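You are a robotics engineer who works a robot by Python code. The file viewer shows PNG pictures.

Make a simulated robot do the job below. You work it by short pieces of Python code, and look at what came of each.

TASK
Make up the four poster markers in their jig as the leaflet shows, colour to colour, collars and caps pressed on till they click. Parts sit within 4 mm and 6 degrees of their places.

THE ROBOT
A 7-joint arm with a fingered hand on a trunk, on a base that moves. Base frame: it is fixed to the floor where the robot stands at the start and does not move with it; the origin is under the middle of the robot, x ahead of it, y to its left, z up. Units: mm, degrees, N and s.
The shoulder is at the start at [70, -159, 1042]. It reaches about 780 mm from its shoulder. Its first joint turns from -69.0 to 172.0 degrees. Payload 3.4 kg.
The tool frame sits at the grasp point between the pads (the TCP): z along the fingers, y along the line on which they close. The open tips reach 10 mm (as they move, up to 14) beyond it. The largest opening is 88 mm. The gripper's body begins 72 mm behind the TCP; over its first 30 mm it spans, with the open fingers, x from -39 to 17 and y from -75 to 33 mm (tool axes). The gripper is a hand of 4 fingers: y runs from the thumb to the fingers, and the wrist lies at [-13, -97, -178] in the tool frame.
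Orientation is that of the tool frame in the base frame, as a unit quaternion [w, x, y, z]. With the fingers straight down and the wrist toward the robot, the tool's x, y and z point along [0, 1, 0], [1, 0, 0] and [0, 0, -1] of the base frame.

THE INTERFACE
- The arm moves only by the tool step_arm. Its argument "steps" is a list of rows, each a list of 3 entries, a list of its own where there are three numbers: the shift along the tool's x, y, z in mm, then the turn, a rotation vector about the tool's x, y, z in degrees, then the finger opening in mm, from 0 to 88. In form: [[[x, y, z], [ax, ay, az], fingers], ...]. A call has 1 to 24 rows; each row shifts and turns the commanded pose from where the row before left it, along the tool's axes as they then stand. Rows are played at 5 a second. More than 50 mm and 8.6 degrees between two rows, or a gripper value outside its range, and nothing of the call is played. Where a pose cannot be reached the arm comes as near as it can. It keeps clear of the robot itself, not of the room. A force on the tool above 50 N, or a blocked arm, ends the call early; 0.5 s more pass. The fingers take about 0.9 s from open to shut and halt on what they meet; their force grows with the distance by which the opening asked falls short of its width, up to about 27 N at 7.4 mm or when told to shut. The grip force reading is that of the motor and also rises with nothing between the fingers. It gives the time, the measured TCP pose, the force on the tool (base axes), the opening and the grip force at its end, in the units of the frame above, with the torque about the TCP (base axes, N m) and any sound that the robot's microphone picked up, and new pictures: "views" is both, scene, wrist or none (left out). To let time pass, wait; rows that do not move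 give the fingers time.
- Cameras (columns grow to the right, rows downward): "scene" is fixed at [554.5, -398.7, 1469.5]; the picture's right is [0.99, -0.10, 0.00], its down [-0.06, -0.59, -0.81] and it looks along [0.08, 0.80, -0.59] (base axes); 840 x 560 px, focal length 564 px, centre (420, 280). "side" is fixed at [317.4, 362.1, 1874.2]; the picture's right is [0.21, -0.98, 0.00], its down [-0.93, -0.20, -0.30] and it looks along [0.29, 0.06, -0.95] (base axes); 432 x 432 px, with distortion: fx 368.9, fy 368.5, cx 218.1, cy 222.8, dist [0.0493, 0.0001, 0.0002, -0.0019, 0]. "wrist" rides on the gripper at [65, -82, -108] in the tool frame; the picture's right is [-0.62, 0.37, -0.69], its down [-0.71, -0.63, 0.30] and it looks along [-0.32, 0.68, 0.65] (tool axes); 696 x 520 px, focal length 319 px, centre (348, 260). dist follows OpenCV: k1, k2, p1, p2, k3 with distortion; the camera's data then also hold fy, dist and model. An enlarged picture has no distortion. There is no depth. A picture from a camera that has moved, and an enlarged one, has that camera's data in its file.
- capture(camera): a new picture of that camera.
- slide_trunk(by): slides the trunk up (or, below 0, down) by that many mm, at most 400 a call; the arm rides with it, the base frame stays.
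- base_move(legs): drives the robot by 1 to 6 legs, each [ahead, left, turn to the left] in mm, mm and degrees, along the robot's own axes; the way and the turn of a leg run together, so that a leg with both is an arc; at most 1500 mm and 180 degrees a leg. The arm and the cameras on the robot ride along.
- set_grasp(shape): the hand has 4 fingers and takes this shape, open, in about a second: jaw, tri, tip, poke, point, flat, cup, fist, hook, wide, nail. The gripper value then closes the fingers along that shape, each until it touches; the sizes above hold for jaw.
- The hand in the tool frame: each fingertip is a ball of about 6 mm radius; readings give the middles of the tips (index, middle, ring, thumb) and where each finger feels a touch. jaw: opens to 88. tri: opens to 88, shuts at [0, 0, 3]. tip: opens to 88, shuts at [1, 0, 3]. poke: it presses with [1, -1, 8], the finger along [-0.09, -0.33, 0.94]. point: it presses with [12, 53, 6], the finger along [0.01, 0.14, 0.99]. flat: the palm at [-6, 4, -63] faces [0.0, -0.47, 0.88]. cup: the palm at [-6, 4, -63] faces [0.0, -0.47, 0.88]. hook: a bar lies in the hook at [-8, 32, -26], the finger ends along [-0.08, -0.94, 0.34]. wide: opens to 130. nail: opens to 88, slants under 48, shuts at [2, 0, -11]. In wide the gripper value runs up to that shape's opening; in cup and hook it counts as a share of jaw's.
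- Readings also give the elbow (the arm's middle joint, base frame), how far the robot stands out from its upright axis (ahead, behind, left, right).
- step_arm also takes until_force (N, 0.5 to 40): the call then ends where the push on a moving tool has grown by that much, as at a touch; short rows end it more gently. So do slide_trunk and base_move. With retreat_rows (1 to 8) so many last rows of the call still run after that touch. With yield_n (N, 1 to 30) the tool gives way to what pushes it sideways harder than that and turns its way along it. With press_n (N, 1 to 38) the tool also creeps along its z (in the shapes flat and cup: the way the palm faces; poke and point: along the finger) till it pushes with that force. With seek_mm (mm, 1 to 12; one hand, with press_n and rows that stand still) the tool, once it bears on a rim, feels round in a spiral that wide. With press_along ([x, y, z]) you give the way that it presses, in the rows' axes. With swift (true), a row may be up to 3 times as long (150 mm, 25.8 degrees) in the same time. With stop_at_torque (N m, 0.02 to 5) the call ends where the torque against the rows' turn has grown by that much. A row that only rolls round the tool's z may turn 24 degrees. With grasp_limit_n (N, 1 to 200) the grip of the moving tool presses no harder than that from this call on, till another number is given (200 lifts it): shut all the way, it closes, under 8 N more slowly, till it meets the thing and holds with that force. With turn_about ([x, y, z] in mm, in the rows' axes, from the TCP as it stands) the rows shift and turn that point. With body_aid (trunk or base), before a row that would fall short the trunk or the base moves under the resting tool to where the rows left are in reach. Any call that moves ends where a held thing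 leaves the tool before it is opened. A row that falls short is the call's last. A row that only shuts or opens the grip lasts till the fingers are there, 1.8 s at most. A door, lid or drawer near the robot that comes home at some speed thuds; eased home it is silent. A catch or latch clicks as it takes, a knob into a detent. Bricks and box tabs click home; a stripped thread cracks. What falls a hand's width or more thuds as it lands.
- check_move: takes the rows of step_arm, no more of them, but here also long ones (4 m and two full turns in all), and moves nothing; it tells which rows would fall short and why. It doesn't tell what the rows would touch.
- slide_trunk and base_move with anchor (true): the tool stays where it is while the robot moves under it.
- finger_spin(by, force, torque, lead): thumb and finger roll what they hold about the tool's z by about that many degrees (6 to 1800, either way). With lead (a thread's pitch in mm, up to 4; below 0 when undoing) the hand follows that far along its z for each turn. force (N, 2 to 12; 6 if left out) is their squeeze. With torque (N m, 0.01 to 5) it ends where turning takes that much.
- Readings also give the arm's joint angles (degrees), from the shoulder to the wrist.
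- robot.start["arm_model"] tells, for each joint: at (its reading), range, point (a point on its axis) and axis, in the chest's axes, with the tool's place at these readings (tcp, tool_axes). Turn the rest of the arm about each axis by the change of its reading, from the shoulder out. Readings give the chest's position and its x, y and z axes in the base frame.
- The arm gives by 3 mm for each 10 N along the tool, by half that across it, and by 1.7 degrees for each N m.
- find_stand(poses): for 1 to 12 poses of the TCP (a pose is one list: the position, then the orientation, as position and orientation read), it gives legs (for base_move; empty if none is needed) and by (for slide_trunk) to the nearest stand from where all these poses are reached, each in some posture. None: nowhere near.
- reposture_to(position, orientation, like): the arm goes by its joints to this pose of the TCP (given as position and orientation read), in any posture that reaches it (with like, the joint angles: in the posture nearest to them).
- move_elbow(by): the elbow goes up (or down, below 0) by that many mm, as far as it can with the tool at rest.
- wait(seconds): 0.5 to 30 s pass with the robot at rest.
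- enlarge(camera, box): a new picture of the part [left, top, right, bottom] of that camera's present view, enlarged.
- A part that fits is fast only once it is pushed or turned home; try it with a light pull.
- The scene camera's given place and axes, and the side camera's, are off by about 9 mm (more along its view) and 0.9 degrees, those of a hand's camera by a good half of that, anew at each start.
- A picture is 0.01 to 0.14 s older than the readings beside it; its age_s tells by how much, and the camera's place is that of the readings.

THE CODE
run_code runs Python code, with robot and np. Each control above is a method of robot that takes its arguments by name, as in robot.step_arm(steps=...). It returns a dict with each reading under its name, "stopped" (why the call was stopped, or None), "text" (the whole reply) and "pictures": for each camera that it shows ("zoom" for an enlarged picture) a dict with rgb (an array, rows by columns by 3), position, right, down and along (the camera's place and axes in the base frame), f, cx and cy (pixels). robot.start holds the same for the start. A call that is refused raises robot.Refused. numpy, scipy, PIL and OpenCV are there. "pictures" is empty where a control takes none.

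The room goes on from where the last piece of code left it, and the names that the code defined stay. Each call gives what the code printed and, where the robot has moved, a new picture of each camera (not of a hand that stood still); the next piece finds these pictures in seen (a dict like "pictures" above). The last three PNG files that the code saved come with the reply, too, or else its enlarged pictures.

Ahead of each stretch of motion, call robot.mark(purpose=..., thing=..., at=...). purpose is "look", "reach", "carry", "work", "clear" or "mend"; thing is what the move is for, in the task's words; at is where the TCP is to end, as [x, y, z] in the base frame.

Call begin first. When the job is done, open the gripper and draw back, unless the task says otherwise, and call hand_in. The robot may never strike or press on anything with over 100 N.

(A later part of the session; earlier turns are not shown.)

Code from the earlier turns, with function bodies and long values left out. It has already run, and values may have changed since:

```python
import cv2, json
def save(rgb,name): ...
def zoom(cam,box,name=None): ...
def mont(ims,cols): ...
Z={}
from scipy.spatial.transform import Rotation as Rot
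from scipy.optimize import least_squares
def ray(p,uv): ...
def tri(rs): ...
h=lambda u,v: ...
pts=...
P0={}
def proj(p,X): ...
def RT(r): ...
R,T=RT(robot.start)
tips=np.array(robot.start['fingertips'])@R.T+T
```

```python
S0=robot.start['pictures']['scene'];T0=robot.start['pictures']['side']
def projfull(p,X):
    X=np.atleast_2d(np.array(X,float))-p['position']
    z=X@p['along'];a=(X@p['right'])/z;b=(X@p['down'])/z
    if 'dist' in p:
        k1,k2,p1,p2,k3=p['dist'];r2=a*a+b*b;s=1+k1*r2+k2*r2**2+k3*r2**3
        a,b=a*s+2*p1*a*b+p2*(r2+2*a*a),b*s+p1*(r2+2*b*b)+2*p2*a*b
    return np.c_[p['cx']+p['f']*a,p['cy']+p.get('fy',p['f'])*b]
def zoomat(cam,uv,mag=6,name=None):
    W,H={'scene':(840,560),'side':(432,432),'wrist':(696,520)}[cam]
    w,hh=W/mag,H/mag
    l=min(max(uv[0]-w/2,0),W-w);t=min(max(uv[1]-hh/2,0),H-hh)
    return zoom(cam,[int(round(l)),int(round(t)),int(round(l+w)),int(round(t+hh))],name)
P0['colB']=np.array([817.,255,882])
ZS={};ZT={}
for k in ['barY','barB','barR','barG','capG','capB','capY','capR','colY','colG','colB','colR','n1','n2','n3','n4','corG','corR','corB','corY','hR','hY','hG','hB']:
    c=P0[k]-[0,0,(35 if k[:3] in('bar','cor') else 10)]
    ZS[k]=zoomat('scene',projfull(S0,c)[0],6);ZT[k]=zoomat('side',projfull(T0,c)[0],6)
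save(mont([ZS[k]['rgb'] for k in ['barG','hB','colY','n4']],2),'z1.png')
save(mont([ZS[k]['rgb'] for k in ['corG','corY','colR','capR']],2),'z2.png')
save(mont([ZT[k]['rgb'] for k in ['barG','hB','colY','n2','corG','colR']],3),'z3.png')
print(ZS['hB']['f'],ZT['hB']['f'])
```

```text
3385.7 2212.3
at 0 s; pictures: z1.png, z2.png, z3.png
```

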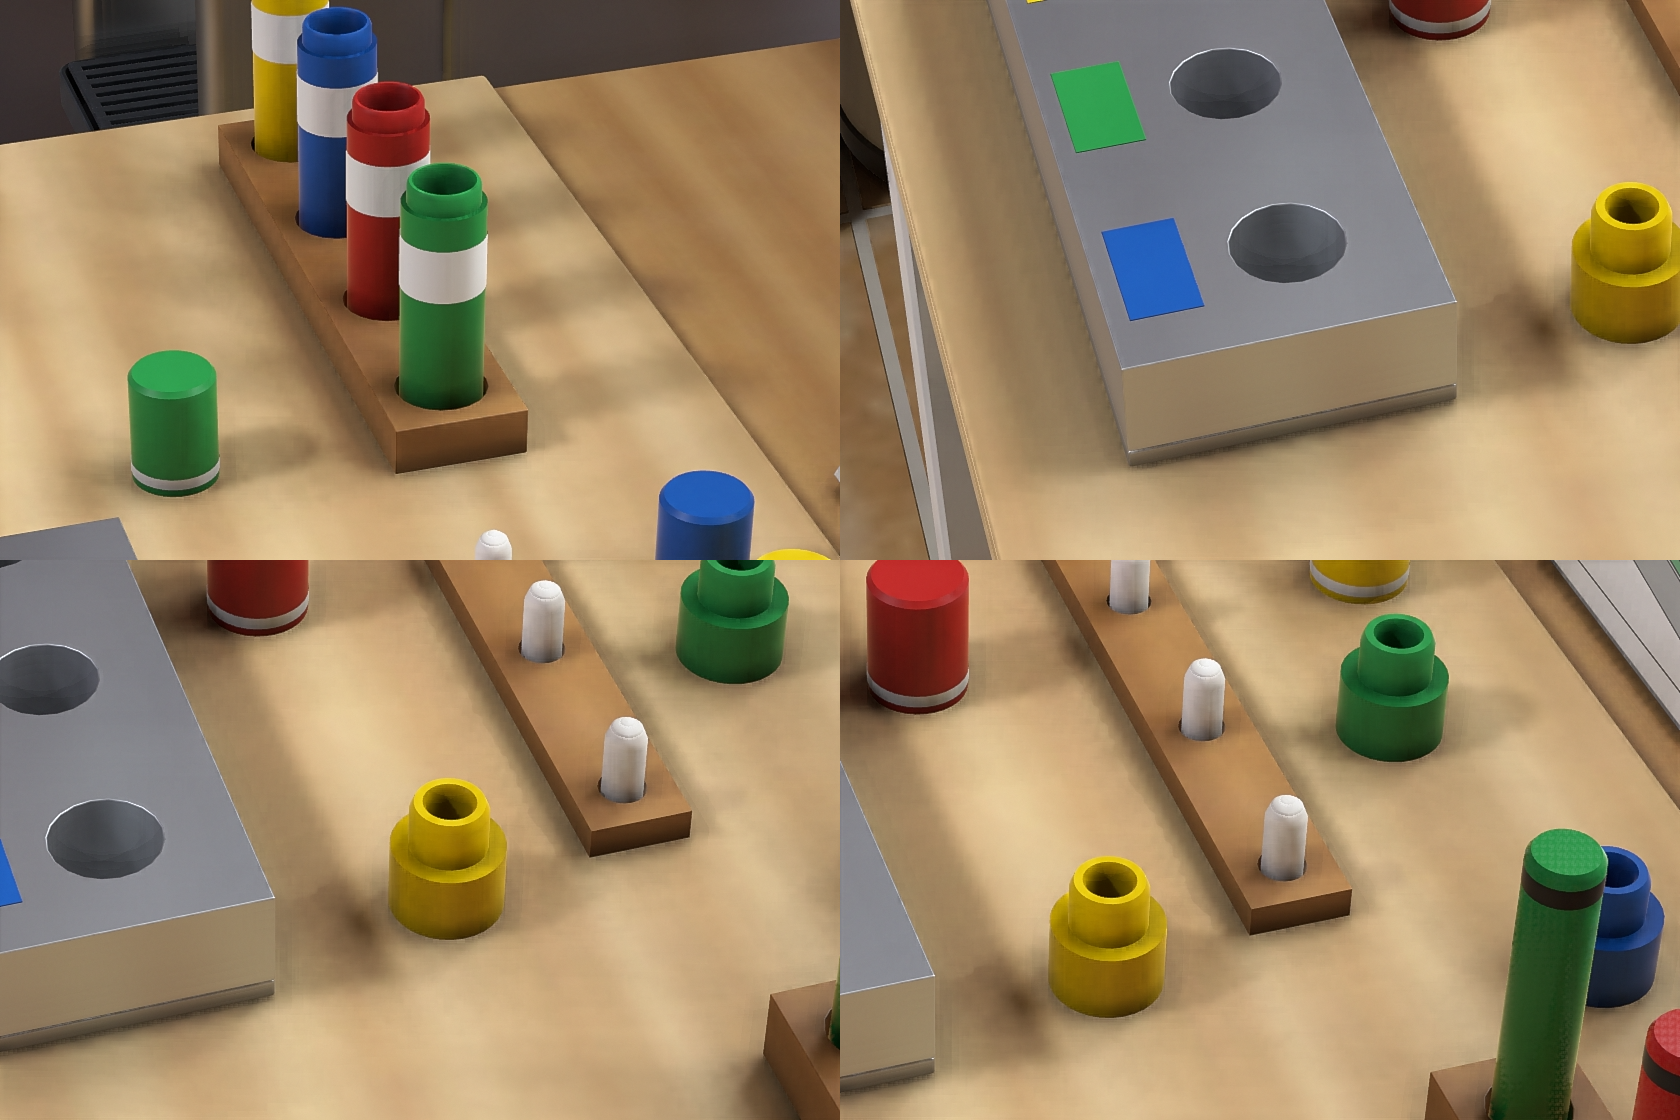

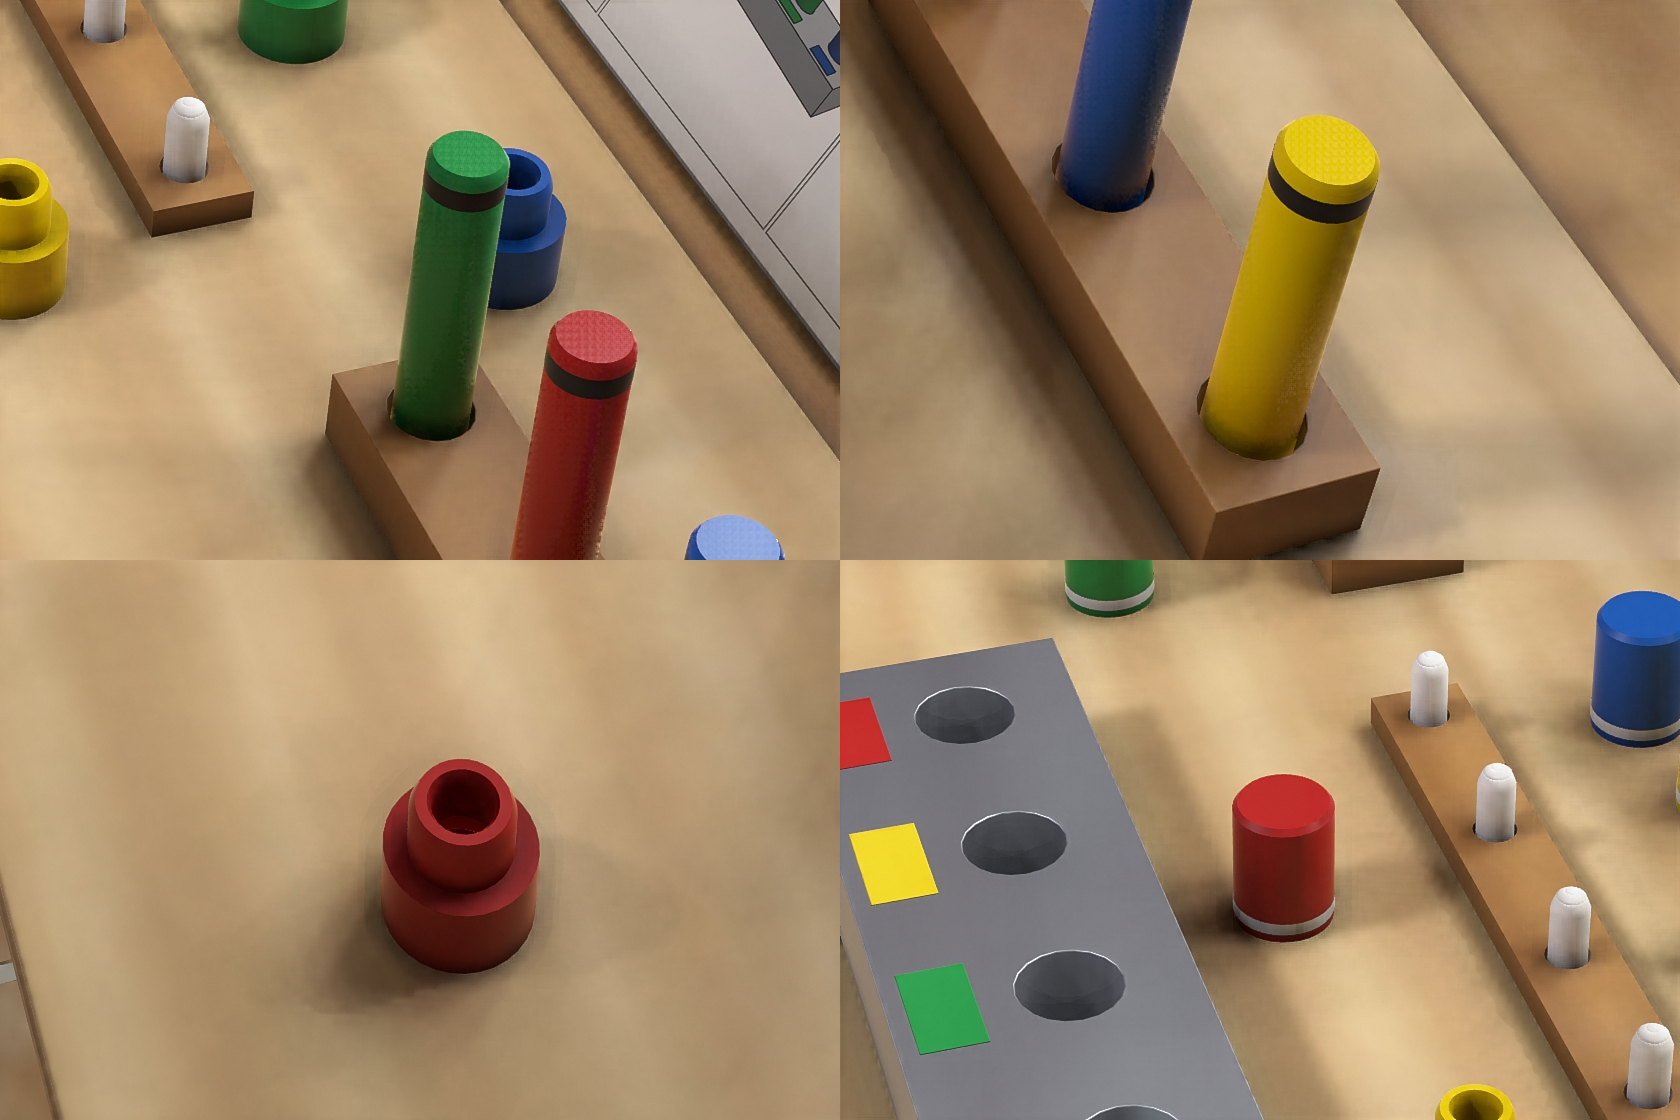

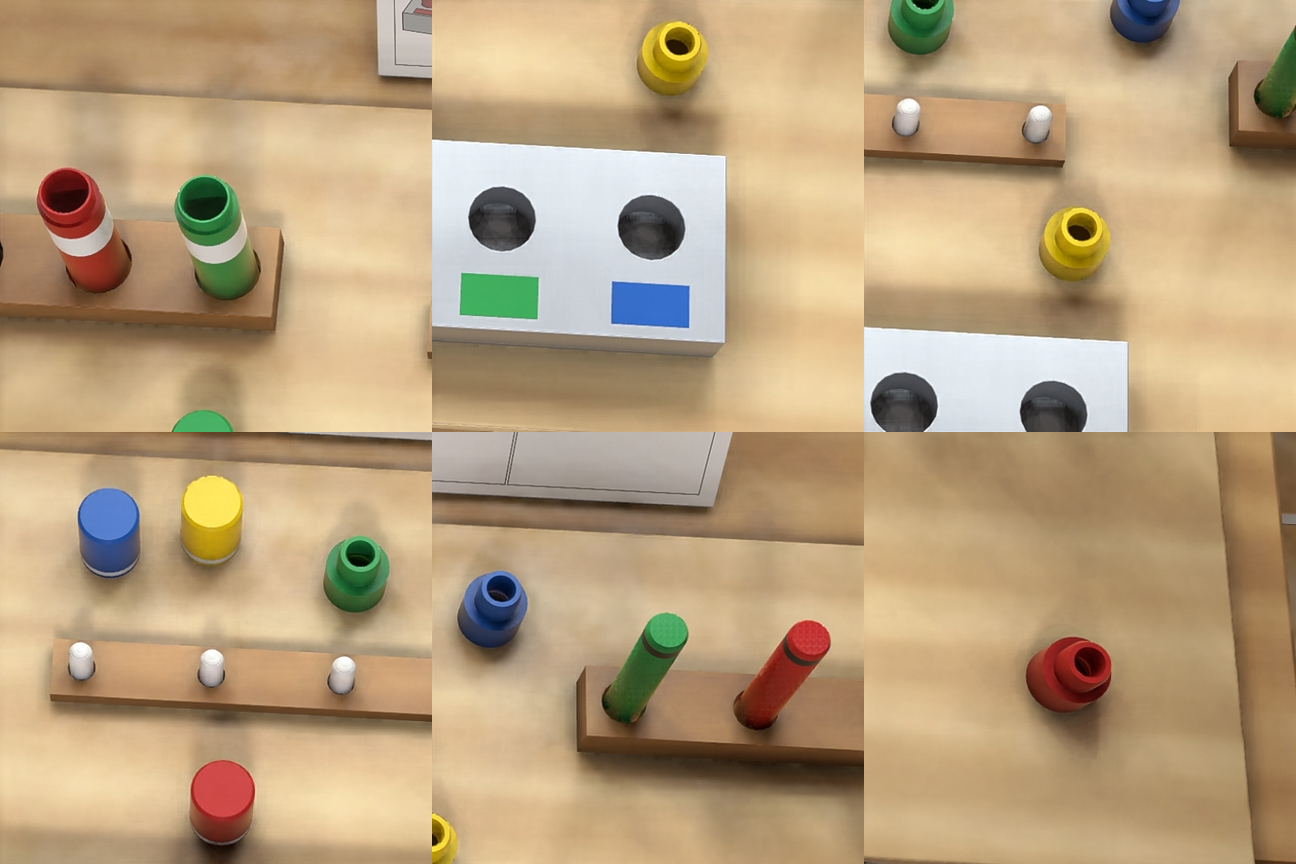

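```python
# camera correction model
CAL={'scene':np.zeros(6),'side':np.zeros(6),'wrist':np.zeros(6)}
def tag(p,cam,r=None):
    p['cam']=cam
    if cam=='wrist': p['R'],p['T']=RT(r)
    return p
for k,p in Z.items(): tag(p,{'s':'scene','t':'side','w':'wrist'}[k[0]],robot.start)
for p in ZS.values(): tag(p,'scene')
for p in ZT.values(): tag(p,'side')
tag(S0,'scene');tag(T0,'side')
def cc(p,cal=None):
    cal=cal or CAL;c=cal[p['cam']]
    M=np.c_[p['right'],p['down'],p['along']]
    u,_,vt=np.linalg.svd(M);M=u@vt
    q=dict(p)
    q['position']=np.array(p['position'],float)+M@c[:3]
    M2=M@Rot.from_rotvec(np.radians(c[3:6])).as_matrix()
    q['right'],q['down'],q['along']=M2.T
    return q
wobs={'hR':('w0a',(141,152)),'hY':('w0a',(268,248)),'hG':('w0a',(377,331)),'hB':('w0a',(471,403)),
'j2':('w0a',(131,73)),'j4':('w0a',(538,401)),'j3':('w0a',(474,492)),'capR':('w0b',(114,220)),'capB':('w0b',(154,39)),'capY':('w0b',(229,100)),
'colG':('w0b',(300,205)),'colY':('w0b',(317,380)),'corG':('w0b',(522,364)),'corR':('w0b',(581,424)),'n1':('w0b',(71,74)),'n2':('w0b',(166,161)),'n3':('w0b',(252,241)),'n4':('w0b',(329,312))}
obs=[(k,a,uv) for k,v in pts.items() for a,uv in v]+[(k,a,uv) for k,(a,uv) in wobs.items()]
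obs+=[('colB','w0b',(424,309)),('colB','t_jig',h(793,116)),('colB','s_core',(380,57))]
names=sorted(set(o[0] for o in obs))
grp=lambda k:('jig' if k[0] in'hj' else k[:3] if k[:3] in('bar','cap','col','cor') else 'nib' if k[0]=='n' else 'rk' if k in('rk1','rk2','rk3') else 'tab')
groups=sorted(set(map(grp,names)))
tipobs=[('s_hand',3,(198,478)),('s_hand',2,(620,487)),('w_hand',0,(350,105)),('w_hand',1,(378,139)),('w_hand',2,(413,171)),('w_hand',3,(165,455))]
def unpack(x):
    cal={'scene':x[:6],'side':x[6:12],'wrist':x[12:18]}
    zs=dict(zip(groups,x[18:18+len(groups)]));xy=x[18+len(groups):].reshape(-1,2)
    return cal,{k:np.r_[xy[i],zs[grp(k)]] for i,k in enumerate(names)}
def res(x):
    cal,P=unpack(x);C={a:cc(Z[a],cal) for a in Z};r=[]
    for k,a,uv in obs: r+=list((proj(C[a],P[k])[0]-uv)/1.0)
    for a,i,uv in tipobs: r+=list((proj(C[a],tips[i])[0]-uv)/8)
    r+=list(x[:6]/[5,5,8,.5,.5,.5])+list(x[6:12]/[5,5,8,.5,.5,.5])+list(x[12:18]/[3,3,4,.3,.3,.3])
    return np.array(r)
x0=np.r_[np.zeros(18),[np.mean([P0[k][2] for k in names if grp(k)==g]) for g in groups],np.concatenate([P0[k][:2] for k in names])]
s=least_squares(res,x0,loss='soft_l1');cal,P1=unpack(s.x)
print(cal)
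for k in names: print(k,P1[k])
print(res(s.x)[:2*len(obs)].std(),res(s.x)[2*len(obs):])
cov=np.linalg.inv(s.jac.T@s.jac);print(np.sqrt(np.diag(cov))[:30])
```

```text
{'scene': array([ 2.14, -2.77, -1.31, -0.58, -0.65,  1.02]), 'side': array([-2.3 ,  0.6 ,  7.36,  0.26, -0.17, -0.05]), 'wrist': array([ 6.07,  3.89, -0.83,  0.11,  0.57,  0.5 ])}
barB [700.55 740.41 931.42]
barG [721.14 613.23 931.42]
barR [710.79 676.8  931.42]
barY [690.65 804.81 931.42]
board [932.11 -52.31 832.51]
board2 [782.25 887.88 832.51]
capB [789.76 496.6  873.18]
capG [625.16 596.53 873.18]
capR [661.61 410.98 873.18]
capY [807.41 447.79 873.18]
colB [829.09 261.31 868.48]
colG [798.23 370.08 868.48]
colR [646.68 -12.23 868.48]
colY [695.57 274.11 868.48]
corB [808.71  62.64 938.43]
corG [788.36 190.49 938.43]
corR [798.58 126.47 938.43]
corY [819.03  -0.79 938.43]
hB [602.63 271.77 867.77]
hG [591.74 340.22 867.77]
hR [569.72 477.74 867.77]
hY [580.69 408.95 867.77]
j1 [512.72 503.25 867.77]
j2 [600.38 516.63 867.77]
j3 [556.41 229.78 867.77]
j4 [644.02 243.1  867.77]
n1 [719.8  494.3  865.21]
n2 [730.25 430.86 865.21]
n3 [740.08 366.81 865.21]
n4 [750.36 303.19 865.21]
rk1 [701.16 584.41 850.68]
rk1b [701.46 585.76 832.51]
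rk2 [748.21 591.57 850.68]
rk3 [662.65 822.81 850.68]
0.4374470144479147 [-1.83 -0.3  -0.1   0.34 -0.42  0.37 -0.22  0.25  0.01 -0.2   1.38 -0.8   0.43 -0.55 -0.16 -1.17 -1.31  2.04 -0.46  0.12  0.92  0.53 -0.34 -0.09  2.02  1.3
 -0.21  0.36  1.9   1.68]
[3.5  1.96 5.75 0.1  0.26 0.2  3.51 3.48 6.01 0.21 0.21 0.27 1.51 1.34 2.04 0.23 0.26 0.24 2.86 3.23 3.27 2.79 3.15 3.29 3.5  3.76 4.33 5.55 3.99 4.49]
at 0 s; pictures: none, as the robot has not moved
```

```python
CAL=cal
AM=robot.start['arm_model']
AX=np.array(AM['axis']);AX/=np.linalg.norm(AX,axis=1)[:,None];PT=np.array(AM['point']);Q0=np.array(AM['at']);RG=np.array(AM['range'])
def fk(q):
    R=np.eye(3);t=np.zeros(3);ps=[]
    for i in range(7):
        ps.append(R@PT[i]+t)
        Ri=Rot.from_rotvec(AX[i]*np.radians(q[i]-Q0[i])).as_matrix()
        t=R@(PT[i]-Ri@PT[i])+t;R=R@Ri
    return R@np.array(AM['tool_axes']).T,R@np.array(AM['tcp'])+t,np.array(ps)
TH=9.04
U=np.array([np.cos(np.radians(TH)),np.sin(np.radians(TH)),0]);V=np.array([-U[1],U[0],0]);K=np.array([0,0,1.])
uv=lambda X:np.array([X@U,X@V,X[2]])
W=lambda u,v,z:u*U+v*V+z*K
def Rdown(yaw):
    a=np.radians(TH+yaw);y=np.array([np.cos(a),np.sin(a),0]);z=-K
    return np.c_[np.cross(y,z),y,z]
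def quat(R):
    q=Rot.from_matrix(R).as_quat();return [float(q[3]),float(q[0]),float(q[1]),float(q[2])]
def onz(p,uv_,z):
    o,d=ray(cc(p),uv_);return o+d*(z-o[2])/d[2]
for k in names: print(k,uv(P1[k]))
print('edges',[uv(onz(T0,a,832)) for a in [(68,267),(405,281),(415,284)]])
print('leaflet',[uv(tri([ray(cc(S0),a),ray(cc(T0),b)])[0]) for a,b in [((631,381),(327,157)),((521,252),(192,151)),((607,109),(190,49)),((773,219),(352,57))]])
def ik(R,T,base,q0,w=1.0):
    # base=(u,v,heading rel. table,chest z)
    Rb=Rot.from_euler('z',TH+base[2],degrees=True).as_matrix();o=W(base[0],base[1],base[3])
    Rl=Rb.T@R;Tl=Rb.T@(T-o)
    mid=RG.mean(1);hw=(RG[:,1]-RG[:,0])/2
    def f(q):
        r,t,ps=fk(q)
        return np.r_[t-Tl,Rot.from_matrix(r@Rl.T).as_rotvec()*300,w*((q-mid)/hw)**3]
    s=least_squares(f,np.clip(q0,RG[:,0]+1,RG[:,1]-1),bounds=(RG[:,0],RG[:,1]))
    r,t,ps=fk(s.x)
    return s.x,np.linalg.norm(f(s.x)[:6]),uv(Rb@ps[3]+o)
for base in [(230,540,0,1040),(230,540,0,1150),(230,330,0,1040),(230,330,0,1150)]:
    print(base)
    L=[('barY',905,0),('barG',905,0),('hR',910,0),('hB',910,0)] if base[1]>400 else [('corY',930,0),('colR',860,0),('hR',980,0),('hB',980,0),('capB',860,0),('capG',860,0),('capR',860,-70),('colY',860,-70)]
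    for k,z,yw in L:
        q,e,el=ik(Rdown(yw),np.r_[P1[k][:2],z],base,Q0);print(' ',k,q.round(),round(e,1),el.round())
```

```text
barB [808.19 621.14 931.42]
barG [808.53 492.31 931.42]
barR [808.3  556.71 931.42]
barY [808.53 686.3  931.42]
board [ 912.31 -198.11  832.51]
board2 [912.04 753.94 832.51]
capB [857.98 366.34 873.18]
capG [711.13 490.9  873.18]
capR [717.97 301.92 873.18]
capY [867.74 315.36 873.18]
colB [859.85 127.8  868.48]
colG [846.46 240.06 868.48]
colR [ 636.73 -113.69  868.48]
colY [730.   161.42 868.48]
corB [808.5  -65.21 938.43]
corG [808.5   64.25 938.43]
corR [808.53  -0.58 938.43]
corY [ 808.73 -129.47  938.43]
hB [637.85 173.71 867.77]
hG [637.85 243.02 867.77]
hR [637.71 382.29 867.77]
hY [637.73 312.63 867.77]
j1 [585.42 416.44 867.77]
j2 [674.1  415.88 867.77]
j3 [585.6  139.5  867.77]
j4 [674.22 138.89 867.77]
n1 [788.52 375.06 865.21]
n2 [788.88 310.77 865.21]
n3 [788.53 245.97 865.21]
n4 [788.68 181.53 865.21]
rk1 [784.27 466.99 850.68]
rk1b [784.78 468.27 832.51]
rk2 [831.87 466.66 850.68]
rk3 [783.7  708.47 850.68]
edges [array([541.94, 749.71, 832.  ]), array([ 558.62, -200.15,  832.  ]), array([ 551.85, -227.22,  832.  ])]
leaflet [array([931.6 ,   7.21, 834.86]), array([944.4 , 432.75, 792.99]), array([1083.85,  428.28, 1088.61]), array([1081.86,   10.4 , 1089.78])]
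(230, 540, 0, 1040)
  barY [ 106.   -2.   75.   68.   76.   69. -105.] 0.0 [ 569.  419. 1112.]
  barG [ 117.   31.   62.   96.   76.   59. -110.] 0.0 [ 530.  257. 1143.]
  hR [ 119.   75.   71.  141.   68.   75. -111.] 0.0 [ 390.  118. 1080.]
  hB [ 104.  104.   87.  121.   82.   66. -161.] 0.0 [ 259.  103. 1028.]
(230, 540, 0, 1150)
  barY [ 92.  -3.  74.  67.  61.  65. -99.] 0.0 [ 578.  421. 1151.]
  barG [109.  27.  52.  95.  64.  48. -96.] 0.0 [ 551.  276. 1219.]
  hR [111.  72.  52. 140.  42.  64. -98.] 0.0 [ 407.  123. 1173.]
  hB [  79.  104.   87.  121.   70.   42. -154.] 0.0 [ 261.  103. 1156.]
(230, 330, 0, 1040)
  corY [ 115.   72.   68.   75.   90.   56. -172.] 37.5 [ 406.  -86. 1079.]
  colR [  61.  108.  111.  111.   90.   44. -172.] 13.4 [ 250. -103. 1079.]
  hR [131.  24.  76. 120.  87.  78. -84.] 0.0 [ 505.   83. 1211.]
  hB [ 126.   72.   79.  136.   81.   82. -116.] 0.0 [ 393.  -87. 1102.]
  capB [ 105.   12.   66.   72.   75.   57. -111.] 0.0 [ 572.  138. 1101.]
  capG [108.  -0.  72.  92.  70.  73. -82.] 0.0 [ 568.  200. 1119.]
  capR [123.   6.  50.  94. 102.  87. -37.] 0.0 [ 545.  165. 1178.]
  colY [131.  25.  37. 105.  93.  78. -45.] 0.0 [ 512.   71. 1195.]
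(230, 330, 0, 1150)
  corY [ 102.   71.   65.   74.   90.   40. -172.] 31.6 [ 413.  -86. 1162.]
  colR [  25.  104.  122.  104.   90.   19. -172.] 3.0 [ 294. -106. 1198.]
  hR [122.  19.  64. 126.  70.  71. -69.] 0.0 [ 537.  105. 1286.]
  hB [ 116.   75.   65.  142.   59.   71. -107.] 0.0 [ 394.  -92. 1182.]
  capB [  92.   10.   64.   67.   63.   50. -105.] 0.0 [ 580.  150. 1147.]
  capG [ 89.  -1.  70.  87.  51.  74. -79.] 0.0 [ 579.  204. 1136.]
  capR [107.   4.  48.  90.  90.  83. -29.] 0.0 [ 574.  174. 1212.]
  colY [116.  20.  33. 101.  84.  70. -35.] 0.0 [ 551.   90. 1246.]
at 0 s; pictures: none, as the robot has not moved
```

```python
LOG=[]
def brief(r):
    R,T=RT(r);print('t',r['time'],'stop',r['stopped'],'uvz',uv(T),'F',np.array(r['ft_force']),'gap',r['finger_gap'],'gf',r['gripper_force'],'q',np.array(r['joint angles']).round())
tgt=W(230,490,0)
leg=Rot.from_euler('z',-4.5,degrees=True).apply(tgt)
robot.mark(purpose='reach',thing='blue barrel',at=[517,793,1170])
r=robot.base_move(legs=[[float(leg[0]),float(leg[1]),9.0]]);print(r['text'])
r=robot.set_grasp(shape='tri');print(r['text']);last=r
```

```text
time: 3.3
position: [516.5, 790.6, 1169.8]
orientation: [0.0, 0.649, 0.761, -0.001]
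ft_force: [0.4, 0.1, -0.8]
wrist_torque: [-0.05, 0.0, 0.0]
finger_gap: 87.7
gripper_force: 0.0
shape: jaw
fingertips: [[4.9, 48.8, 2.6], [-8.9, 49.3, 2.6], [-23.2, 50.5, -0.2], [0.2, -49.9, 1.3]]
joint angles: [140.9, -13.2, 92.0, 57.6, 102.2, 96.2, -108.3]
elbow: [397.7, 489.1, 1249.0]
trunk travel left (down, up): [-664.0, 176.0]
robot x, y, heading: [151.8, 517.3, 9.2]
stands out: [469.0, 256.0, 296.0, 264.0]
chest position: [148.9, 517.8, 1040.9]
chest axes: [[0.9873, 0.1591, -0.0002], [-0.1591, 0.9873, 0.0005], [0.0003, -0.0005, 1.0]]
time: 4.2
position: [515.4, 791.3, 1170.2]
orientation: [0.0, 0.649, 0.761, -0.001]
ft_force: [0.5, 0.7, -1.1]
wrist_torque: [0.0, 0.0, 0.0]
finger_gap: 86.6
gripper_force: 0.0
shape: tri
fingertips: [[7.3, 49.5, 1.6], [-6.5, 50.4, 2.9], [-21.4, -6.5, -41.4], [0.2, -49.9, 1.3]]
joint angles: [140.9, -13.2, 92.0, 57.6, 102.2, 96.2, -108.3]
elbow: [397.7, 489.1, 1249.0]
trunk travel left (down, up): [-664.0, 176.0]
robot x, y, heading: [151.9, 517.3, 9.2]
stands out: [469.0, 256.0, 296.0, 264.0]
chest position: [149.2, 518.3, 1040.9]
chest axes: [[0.9873, 0.159, -0.0004], [-0.159, 0.9873, 0.0001], [0.0004, 0.0, 1.0]]
at 4 s; pictures: scene, wrist, side
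```

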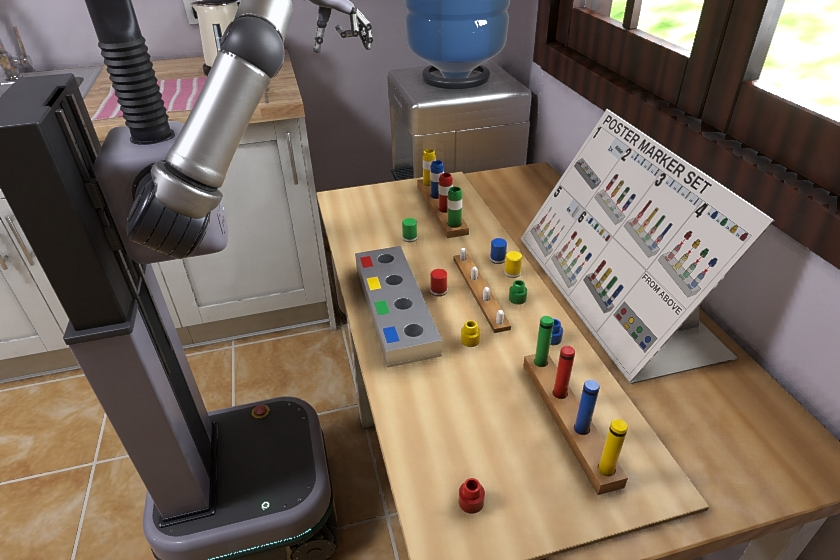

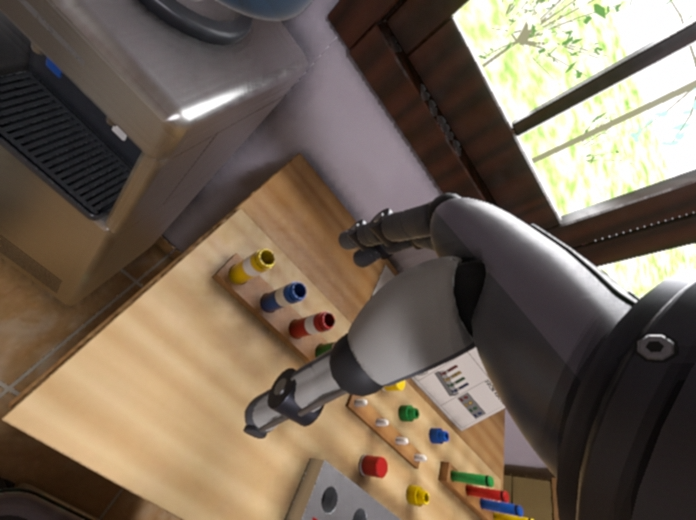

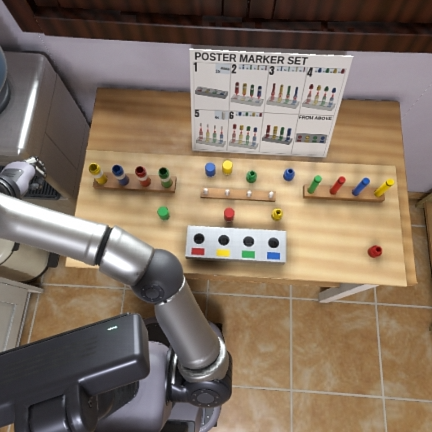

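```python
src=r'''
import numpy as np, cv2
from scipy.spatial.transform import Rotation as Rot
from scipy.ndimage import map_coordinates, gaussian_filter1d
PAR={}   # all parameters
PRI={}   # name -> (mean, sigma)
def rv(v):
    return cv2.Rodrigues(np.radians(np.array(v,float)))[0]
def g6(P,n): return np.array([P.get(n+'.%d'%i,0.) for i in range(6)])
def toolpose(p,P):
    s=g6(P,'stop%d'%p['stop']); return rv(s[3:])@p['R'], p['T']+s[:3]
def camof(p,P):
    if 'M0' not in p:
        M=np.c_[p['right'],p['down'],p['along']];u,_,vt=np.linalg.svd(M);p['M0']=u@vt
    M=p['M0'];c=g6(P,p['cam']);o=np.array(p['position'],float)+M@c[:3];M=M@rv(c[3:])
    if p['cam']=='wrist':
        s=g6(P,'stop%d'%p['stop']);Rs=rv(s[3:]);o=p['T']+s[:3]+Rs@(o-p['T']);M=Rs@M
    return o,M
def prj(p,X,P=None):
    o,M=camof(p,P or PAR);c=(np.atleast_2d(X)-o)@M
    return np.c_[p['cx']+p['f']*c[:,0]/c[:,2],p['cy']+p['f']*c[:,1]/c[:,2]]
def pray(p,uv,P=None):
    o,M=camof(p,P or PAR);d=M@[(uv[0]-p['cx'])/p['f'],(uv[1]-p['cy'])/p['f'],1];return o,d/np.linalg.norm(d)
# z of the dims counts from the part's foot
KIND={
'bar':dict(circ=[('bar.r','bar.zs'),('bar.r','bar.b0'),('bar.r','bar.b1'),('bar.ri','bar.h'),('bar.r','zero')],sil=[('bar.r','zero','bar.zs'),('bar.rn','bar.zs','bar.hc')],
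   solid=[('bar.r','zero','bar.zs'),('bar.rn','bar.zs','bar.hc')]),
'cor':dict(circ=[('cor.rt','cor.h'),('cor.r','cor.b0'),('cor.r','cor.b1')],sil=[('cor.r','zero','cor.b1')],solid=[('cor.r','zero','cor.hc')]),
'col':dict(circ=[('col.r','zero'),('col.r','col.zs'),('col.ri','col.h'),('col.rt','col.h')],sil=[('col.r','zero','col.zs'),('col.rn','col.zs','col.hc')],
   solid=[('col.r','zero','col.zs'),('col.rn','col.zs','col.hc')]),
'cap':dict(circ=[('cap.rt','cap.h'),('cap.rb','cap.b0'),('cap.rb','cap.b1'),('cap.r','zero')],sil=[('cap.r','cap.b1','cap.hc')],solid=[('cap.r','zero','cap.hc')]),
'nib':dict(circ=[],sil=[('nib.r','zero','nib.hc')],far=[('nib.rt','nib.h')],solid=[('nib.r','zero','nib.hc')]),
'hole':dict(circ=[('hole.r','zero')],sil=[],solid=[]),
}
class Obj:
    def __init__(s,name,kind,col=None,zname=None,zmin=-1e9,zmax=1e9,held=False):
        s.name,s.kind,s.col,s.zname,s.zmin,s.zmax,s.held=name,kind,col,zname or name+'.z',zmin,zmax,held
    def deps(s):
        if s.kind=='jig': return [k for k in PAR if k.startswith('jig.')]
        return [s.name+'.x',s.name+'.y',s.zname,s.name+'.tx',s.name+'.ty']+[k for k in PAR if k.startswith(s.kind+'.')]
    def pose(s,P,p=None):
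        if s.kind=='jig': return rv([0,0,P['jig.a']]),np.array([P['jig.x'],P['jig.y'],P['jig.z']])
        t=np.array([P[s.name+'.x'],P[s.name+'.y'],P[s.zname]]);R=rv([P.get(s.name+'.tx',0),P.get(s.name+'.ty',0),0])
        if s.held:   # foot and tilt in the tool frame; the part's z is against the tool's
            Rt,Tt=toolpose(p,P);return Rt@R@np.diag([1,-1,-1.]),Tt+Rt@t
        return R,t
    def spec(s,P,p):
        if s.kind=='jig': return None
        R,t=s.pose(P,p);o,_=camof(p,P);c=R.T@(o-t);a0=np.arctan2(c[1],c[0]);d=np.hypot(c[0],c[1]);S=[];Kd=KIND[s.kind]
        for r,z in Kd['circ']: S.append((r,z,z,np.zeros(48),np.arange(48)*np.pi/24,'c'))
        for r,z in Kd.get('far',[]): S.append((r,z,z,np.zeros(9),a0+np.pi+np.linspace(-.8,.8,9),'c'))
        for r,z0,z1 in Kd['sil']:
            n=max(4,int((P[z1]-P[z0])/1.5));da=np.arccos(min(1,P[r]/d))
            for sg in(1,-1): S.append((r,z0,z1,(np.arange(n)+.7)/(n+.4),np.full(n,a0+sg*da),'s'))
        return S
    def local(s,P,S,eps=0):
        L=[]
        if s.kind=='jig':
            a=np.arange(48)*np.pi/24+eps*.02;f=(np.arange(8)+1+eps*.1)/9;F=(np.arange(30)+1+eps*.1)/31
            def rect(x0,x1,y0,y1,f):
                o=np.ones_like(f)
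                for xs,ys in((x0*o,y0+f*(y1-y0)),(x1*o,y0+f*(y1-y0)),(x0+f*(x1-x0),y0*o),(x0+f*(x1-x0),y1*o)): L.append(np.c_[xs,ys,0*o])
            for i in range(4):
                y=(1.5-i)*P['jig.p'];L.append(np.c_[P['jig.r']*np.cos(a),y+P['jig.r']*np.sin(a),0*a])
                rect(P['jig.p0'],P['jig.p1'],y-P['jig.pw'],y+P['jig.pw'],f)
            rect(P['jig.x0'],P['jig.x1'],-P['jig.w'],P['jig.w'],F)
            return np.concatenate(L)
        for r,z0,z1,f,a,ty in S:
            if eps: a=a+(ty=='c')*.02;f=f+(ty=='s')*.01
            L.append(np.c_[P[r]*np.cos(a),P[r]*np.sin(a),P[z0]+f*(P[z1]-P[z0])])
        return np.concatenate(L)
    def world(s,P,p,S,eps=0):
        R,t=s.pose(P,p);return s.local(P,S,eps)@R.T+t
    def hides(s,P,p,X,o):
        hid=np.zeros(len(X),bool)
        if s.kind=='jig':
            R,t=s.pose(P,p);A=(X-t)@R;c=(o-t)@R;k=(0-A[:,2])/(c[2]-A[:,2]);B=A+k[:,None]*(c-A)
            return (A[:,2]<-1)&(B[:,0]>P['jig.x0'])&(B[:,0]<P['jig.x1'])&(abs(B[:,1])<P['jig.w'])
        R,t=s.pose(P,p);A=(X-t)@R;D=(o-t)@R-A;D/=np.linalg.norm(D,axis=1)[:,None]
        for r,z0,z1 in KIND[s.kind]['solid']:
            r=P[r]-.35;a=D[:,0]**2+D[:,1]**2;b=(A[:,:2]*D[:,:2]).sum(1);c=(A[:,:2]**2).sum(1)-r*r;q=b*b-a*c
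            sq=np.sqrt(np.maximum(q,0));t0,t1=(-b-sq)/a,(-b+sq)/a
            u0,u1=(P[z0]+.2-A[:,2])/D[:,2],(P[z1]-.2-A[:,2])/D[:,2]
            hid|=(q>0)&(np.minimum(t1,np.maximum(u0,u1))>np.maximum(np.maximum(t0,np.minimum(u0,u1)),0))
        return hid
HUE={'R':0,'Y':52,'G':135,'B':217}
def iscol(c,col):
    hsv=cv2.cvtColor(np.clip(c,0,255).astype(np.float32)[None]/255,cv2.COLOR_RGB2HSV)[0]
    if col=='W': return (hsv[:,1]<.25)&(hsv[:,2]>.4)
    dh=abs((hsv[:,0]-HUE[col]+180)%360-180)
    return (dh<{'R':14,'Y':11,'G':35,'B':20}[col])&(hsv[:,1]>{'Y':.68,'R':.5}.get(col,.45))
def measure(p,ob,others,wmm,P=None):
    P=P or PAR;S=ob.spec(P,p);X=ob.world(P,p,S);o,M=camof(p,P);dep=(X-o)@M[:,2]
    if dep.min()<20: return None
    x=prj(p,X,P);t=prj(p,ob.world(P,p,S,1),P)-x;t/=np.linalg.norm(t,axis=1)[:,None]+1e-12;n=np.c_[-t[:,1],t[:,0]]
    sc=p['f']/np.median(dep);w=int(max(2,np.ceil(wmm*sc)));H,Wd=p['rgb'].shape[:2]
    ok=(x[:,0]>w+3)&(x[:,0]<Wd-w-4)&(x[:,1]>w+3)&(x[:,1]<H-w-4)&(X[:,2]>=ob.zmin)&(X[:,2]<=ob.zmax)
    if ok.sum()<6: return None
    for b in set(others)|{ob}: ok&=~b.hides(P,p,X,o)
    if 'mask' in p: ok&=p['mask'][np.clip(x[:,1].astype(int),0,H-1),np.clip(x[:,0].astype(int),0,Wd-1)]==0
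    idx=np.where(ok)[0]
    if len(idx)<6: return None
    x,n,t=x[idx],n[idx],t[idx];m=6;ss=np.arange(-w-m,w+m+.01,.5);prof=0
    if 'fl' not in p: p['fl']=p['rgb'].astype(np.float32)
    for dt in(-1.5,0,1.5):
        q=x[:,None]+ss[None,:,None]*n[:,None]+dt*t[:,None]-.5
        prof=prof+cv2.remap(p['fl'],q[...,0].astype(np.float32),q[...,1].astype(np.float32),cv2.INTER_LINEAR,borderMode=cv2.BORDER_REPLICATE)/3
    g=np.linalg.norm(gaussian_filter1d(prof,1.6,axis=1,order=1),axis=2)*2
    pk=np.zeros_like(g,bool);pk[:,1:-1]=(g[:,1:-1]>=g[:,:-2])&(g[:,1:-1]>g[:,2:])
    scr=g*pk*np.exp(-.5*(ss/w)**2*1.5)*(abs(ss)<=w);j=np.clip(scr.argmax(1),1,len(ss)-2);ii=np.arange(len(j))
    a,b,c=g[ii,j-1],g[ii,j],g[ii,j+1];d=ss[j]+.5*np.clip(.5*(a-c)/(a-2*b+c-1e-9),-1,1)
    good=(scr[ii,j]>0)&(b>5)
    if ob.col: good&=iscol(prof[ii,np.clip(j-7,0,len(ss)-1)],ob.col)|iscol(prof[ii,np.clip(j+7,0,len(ss)-1)],ob.col)
    if good.sum()<6: return None
    return dict(p=p,ob=ob,S=S,idx=idx[good],e=(x+d[:,None]*n)[good],n=n[good],w=np.minimum(1,b[good]/18),sc=sc)
def bres(B,P):
    if 'fn' in B: return B['fn'](P)
    x=prj(B['p'],B['ob'].world(P,B['p'],B['S'])[B['idx']],P)
    return ((x-B['e'])*B['n']).sum(1)/B['sc']   # mm
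def bdeps(B):
    if 'fn' in B: return B['deps']
    p=B['p'];d=B['ob'].deps()+[p['cam']+'.%d'%i for i in range(6)]
    if p['cam']=='wrist' or B['ob'].held: d+=['stop%d.%d'%(p['stop'],i) for i in range(6)]
    return d
def solve(Bs,free,it=4,k=.3):
    free=list(free);ix={n:i for i,n in enumerate(free)}
    for n in free: PAR.setdefault(n,0.)
    for _ in range(it):
        A=np.zeros((len(free),)*2);b=np.zeros(len(free))
        for B in Bs:
            d=[n for n in dict.fromkeys(bdeps(B)) if n in ix]
            if not d: continue
            r=bres(B,PAR);J=np.zeros((len(r),len(d)))
            for i,n in enumerate(d):
                v=PAR[n];PAR[n]=v+1e-3;J[:,i]=(bres(B,PAR)-r)/1e-3;PAR[n]=v
            w=np.ones(len(r)) if 'fn' in B else B['w']/(1+(r/k)**2)/B.get('sig',.6)**2
            ii=[ix[n] for n in d];A[np.ix_(ii,ii)]+=J.T@(w[:,None]*J);b[ii]-=J.T@(w*r)
        for n in free:
            m,s=PRI.get(n,(PAR[n],3.));A[ix[n],ix[n]]+=1/s**2;b[ix[n]]+=(m-PAR[n])/s**2
        dx=np.linalg.solve(A,b)
        for n in free: PAR[n]+=dx[ix[n]]
    return dict(zip(free,np.sqrt(np.diag(np.linalg.inv(A)))))
def overlay(p,Bs,mag=1):
    im=cv2.resize(p['rgb'],None,fx=mag,fy=mag,interpolation=cv2.INTER_CUBIC).copy()
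    for B in Bs:
        if B.get('p') is p:
            x=prj(p,B['ob'].world(PAR,p,B['S'])[B['idx']]);r=bres(B,PAR)
            for a,e in zip(x,r): cv2.circle(im,(int(a[0]*mag),int(a[1]*mag)),1,(0,255,255) if abs(e)<.35 else (255,0,255),-1)
    return im
'''
open('fit.py','w').write(src);exec(src)
for c in CAL:
    for i in range(6):
        PAR[f'{c}.{i}']=CAL[c][i];PRI[f'{c}.{i}']=(0,([5,5,8,.5,.5,.5] if c!='wrist' else [3,3,4,.35,.35,.35])[i])
PAR.update({'zero':0.,'tab':832.5,'bar.r':14.5,'bar.rn':12.5,'bar.ri':10.7,'bar.h':99.,'bar.hc':98.,'bar.zs':90.,'bar.b0':55.,'bar.b1':76.,
'cor.r':10.,'cor.rt':8.5,'cor.h':106.,'cor.hc':104.5,'cor.b0':96.5,'cor.b1':102.,
'col.r':15.5,'col.rn':10.7,'col.rt':9.4,'col.ri':6.8,'col.h':36.,'col.hc':34.5,'col.zs':21.,
'cap.r':15.,'cap.rb':15.1,'cap.rt':13.7,'cap.h':40.5,'cap.hc':39.,'cap.b0':2.,'cap.b1':6.,
'nib.r':6.,'nib.rt':3.5,'nib.h':32.,'nib.hc':28.,
'jig.x':586.2,'jig.y':374.7,'jig.z':867.8,'jig.a':9.04,'jig.p':69.5,'jig.r':15.5,'jig.p0':-46.,'jig.p1':-26.,'jig.pw':18.,'jig.x0':-52.3,'jig.x1':36.3,'jig.w':138.5})
OB={}
for k in names:
    kind='nib' if k[0]=='n' else k[:3]
    if kind in KIND:
        OB[k]=Obj(k,kind,'W' if kind=='nib' else k[3],'tab',zmin={'bar':853,'cor':853,'nib':843}.get(kind,-1));PAR[k+'.x'],PAR[k+'.y']=P1[k][:2]
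OB['jig']=Obj('jig','jig')
STOPS=[robot.start,last]
for p in Z.values(): p['stop']=0;p['R'],p['T']=RT(robot.start)
def shot(cam,X=None,mag=6,uv_=None):
    ref={'scene':S0,'side':T0}.get(cam)
    if uv_ is None:
        if cam=='wrist':
            R,T=RT(STOPS[-1]);p0=robot.start['pictures']['wrist'];R0,T0_=RT(robot.start);Rr=R@R0.T
            ref=dict(position=T+Rr@(p0['position']-T0_),right=Rr@p0['right'],down=Rr@p0['down'],along=Rr@p0['along'],f=p0['f'],cx=348,cy=260,cam='wrist')
        uv_=projfull(cc(ref,{c:g6(PAR,c) for c in CAL}),X)[0]
    p=zoomat(cam,uv_,mag);p['cam']=cam;p['stop']=len(STOPS)-1;p['R'],p['T']=RT(STOPS[-1]);return p
W1=[shot('wrist',uv_=(285,300),mag=4),shot('wrist',uv_=(385,450),mag=4),shot('wrist',uv_=(460,465),mag=4)]
SH1=shot('scene',uv_=(345,40))
ims=[]
for k in ['barG','hB','colY','corY']:
    p=ZS[k];im=p['rgb'].copy()
    for ob in OB.values():
        X=ob.world(PAR,p,ob.spec(PAR,p));ok=~ob.hides(PAR,p,X,camof(p,PAR)[0])
        for a in prj(p,X[ok]): cv2.circle(im,(int(a[0]),int(a[1])),1,(0,255,255),-1)
    ims.append(im)
save(mont(ims,2),'z1.png')
ims=[]
for p in W1:
    im=p['rgb'].copy()
    for ob in OB.values():
        X=ob.world(PAR,p,ob.spec(PAR,p));ok=~ob.hides(PAR,p,X,camof(p,PAR)[0])
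        for a in prj(p,X[ok]): cv2.circle(im,(int(a[0]),int(a[1])),1,(0,255,255),-1)
    ims.append(im)
save(mont(ims,2),'z2.png');save(SH1['rgb'],'z3.png')
R,T=RT(last);print(prj(SH1,np.array(last['fingertips'])@R.T+T))
```

```text
[[540.72 268.79]
 [551.23 283.03]
 [374.25 165.9 ]
 [247.92 300.12]]
at 4 s; pictures: z1.png, z2.png, z3.png
```

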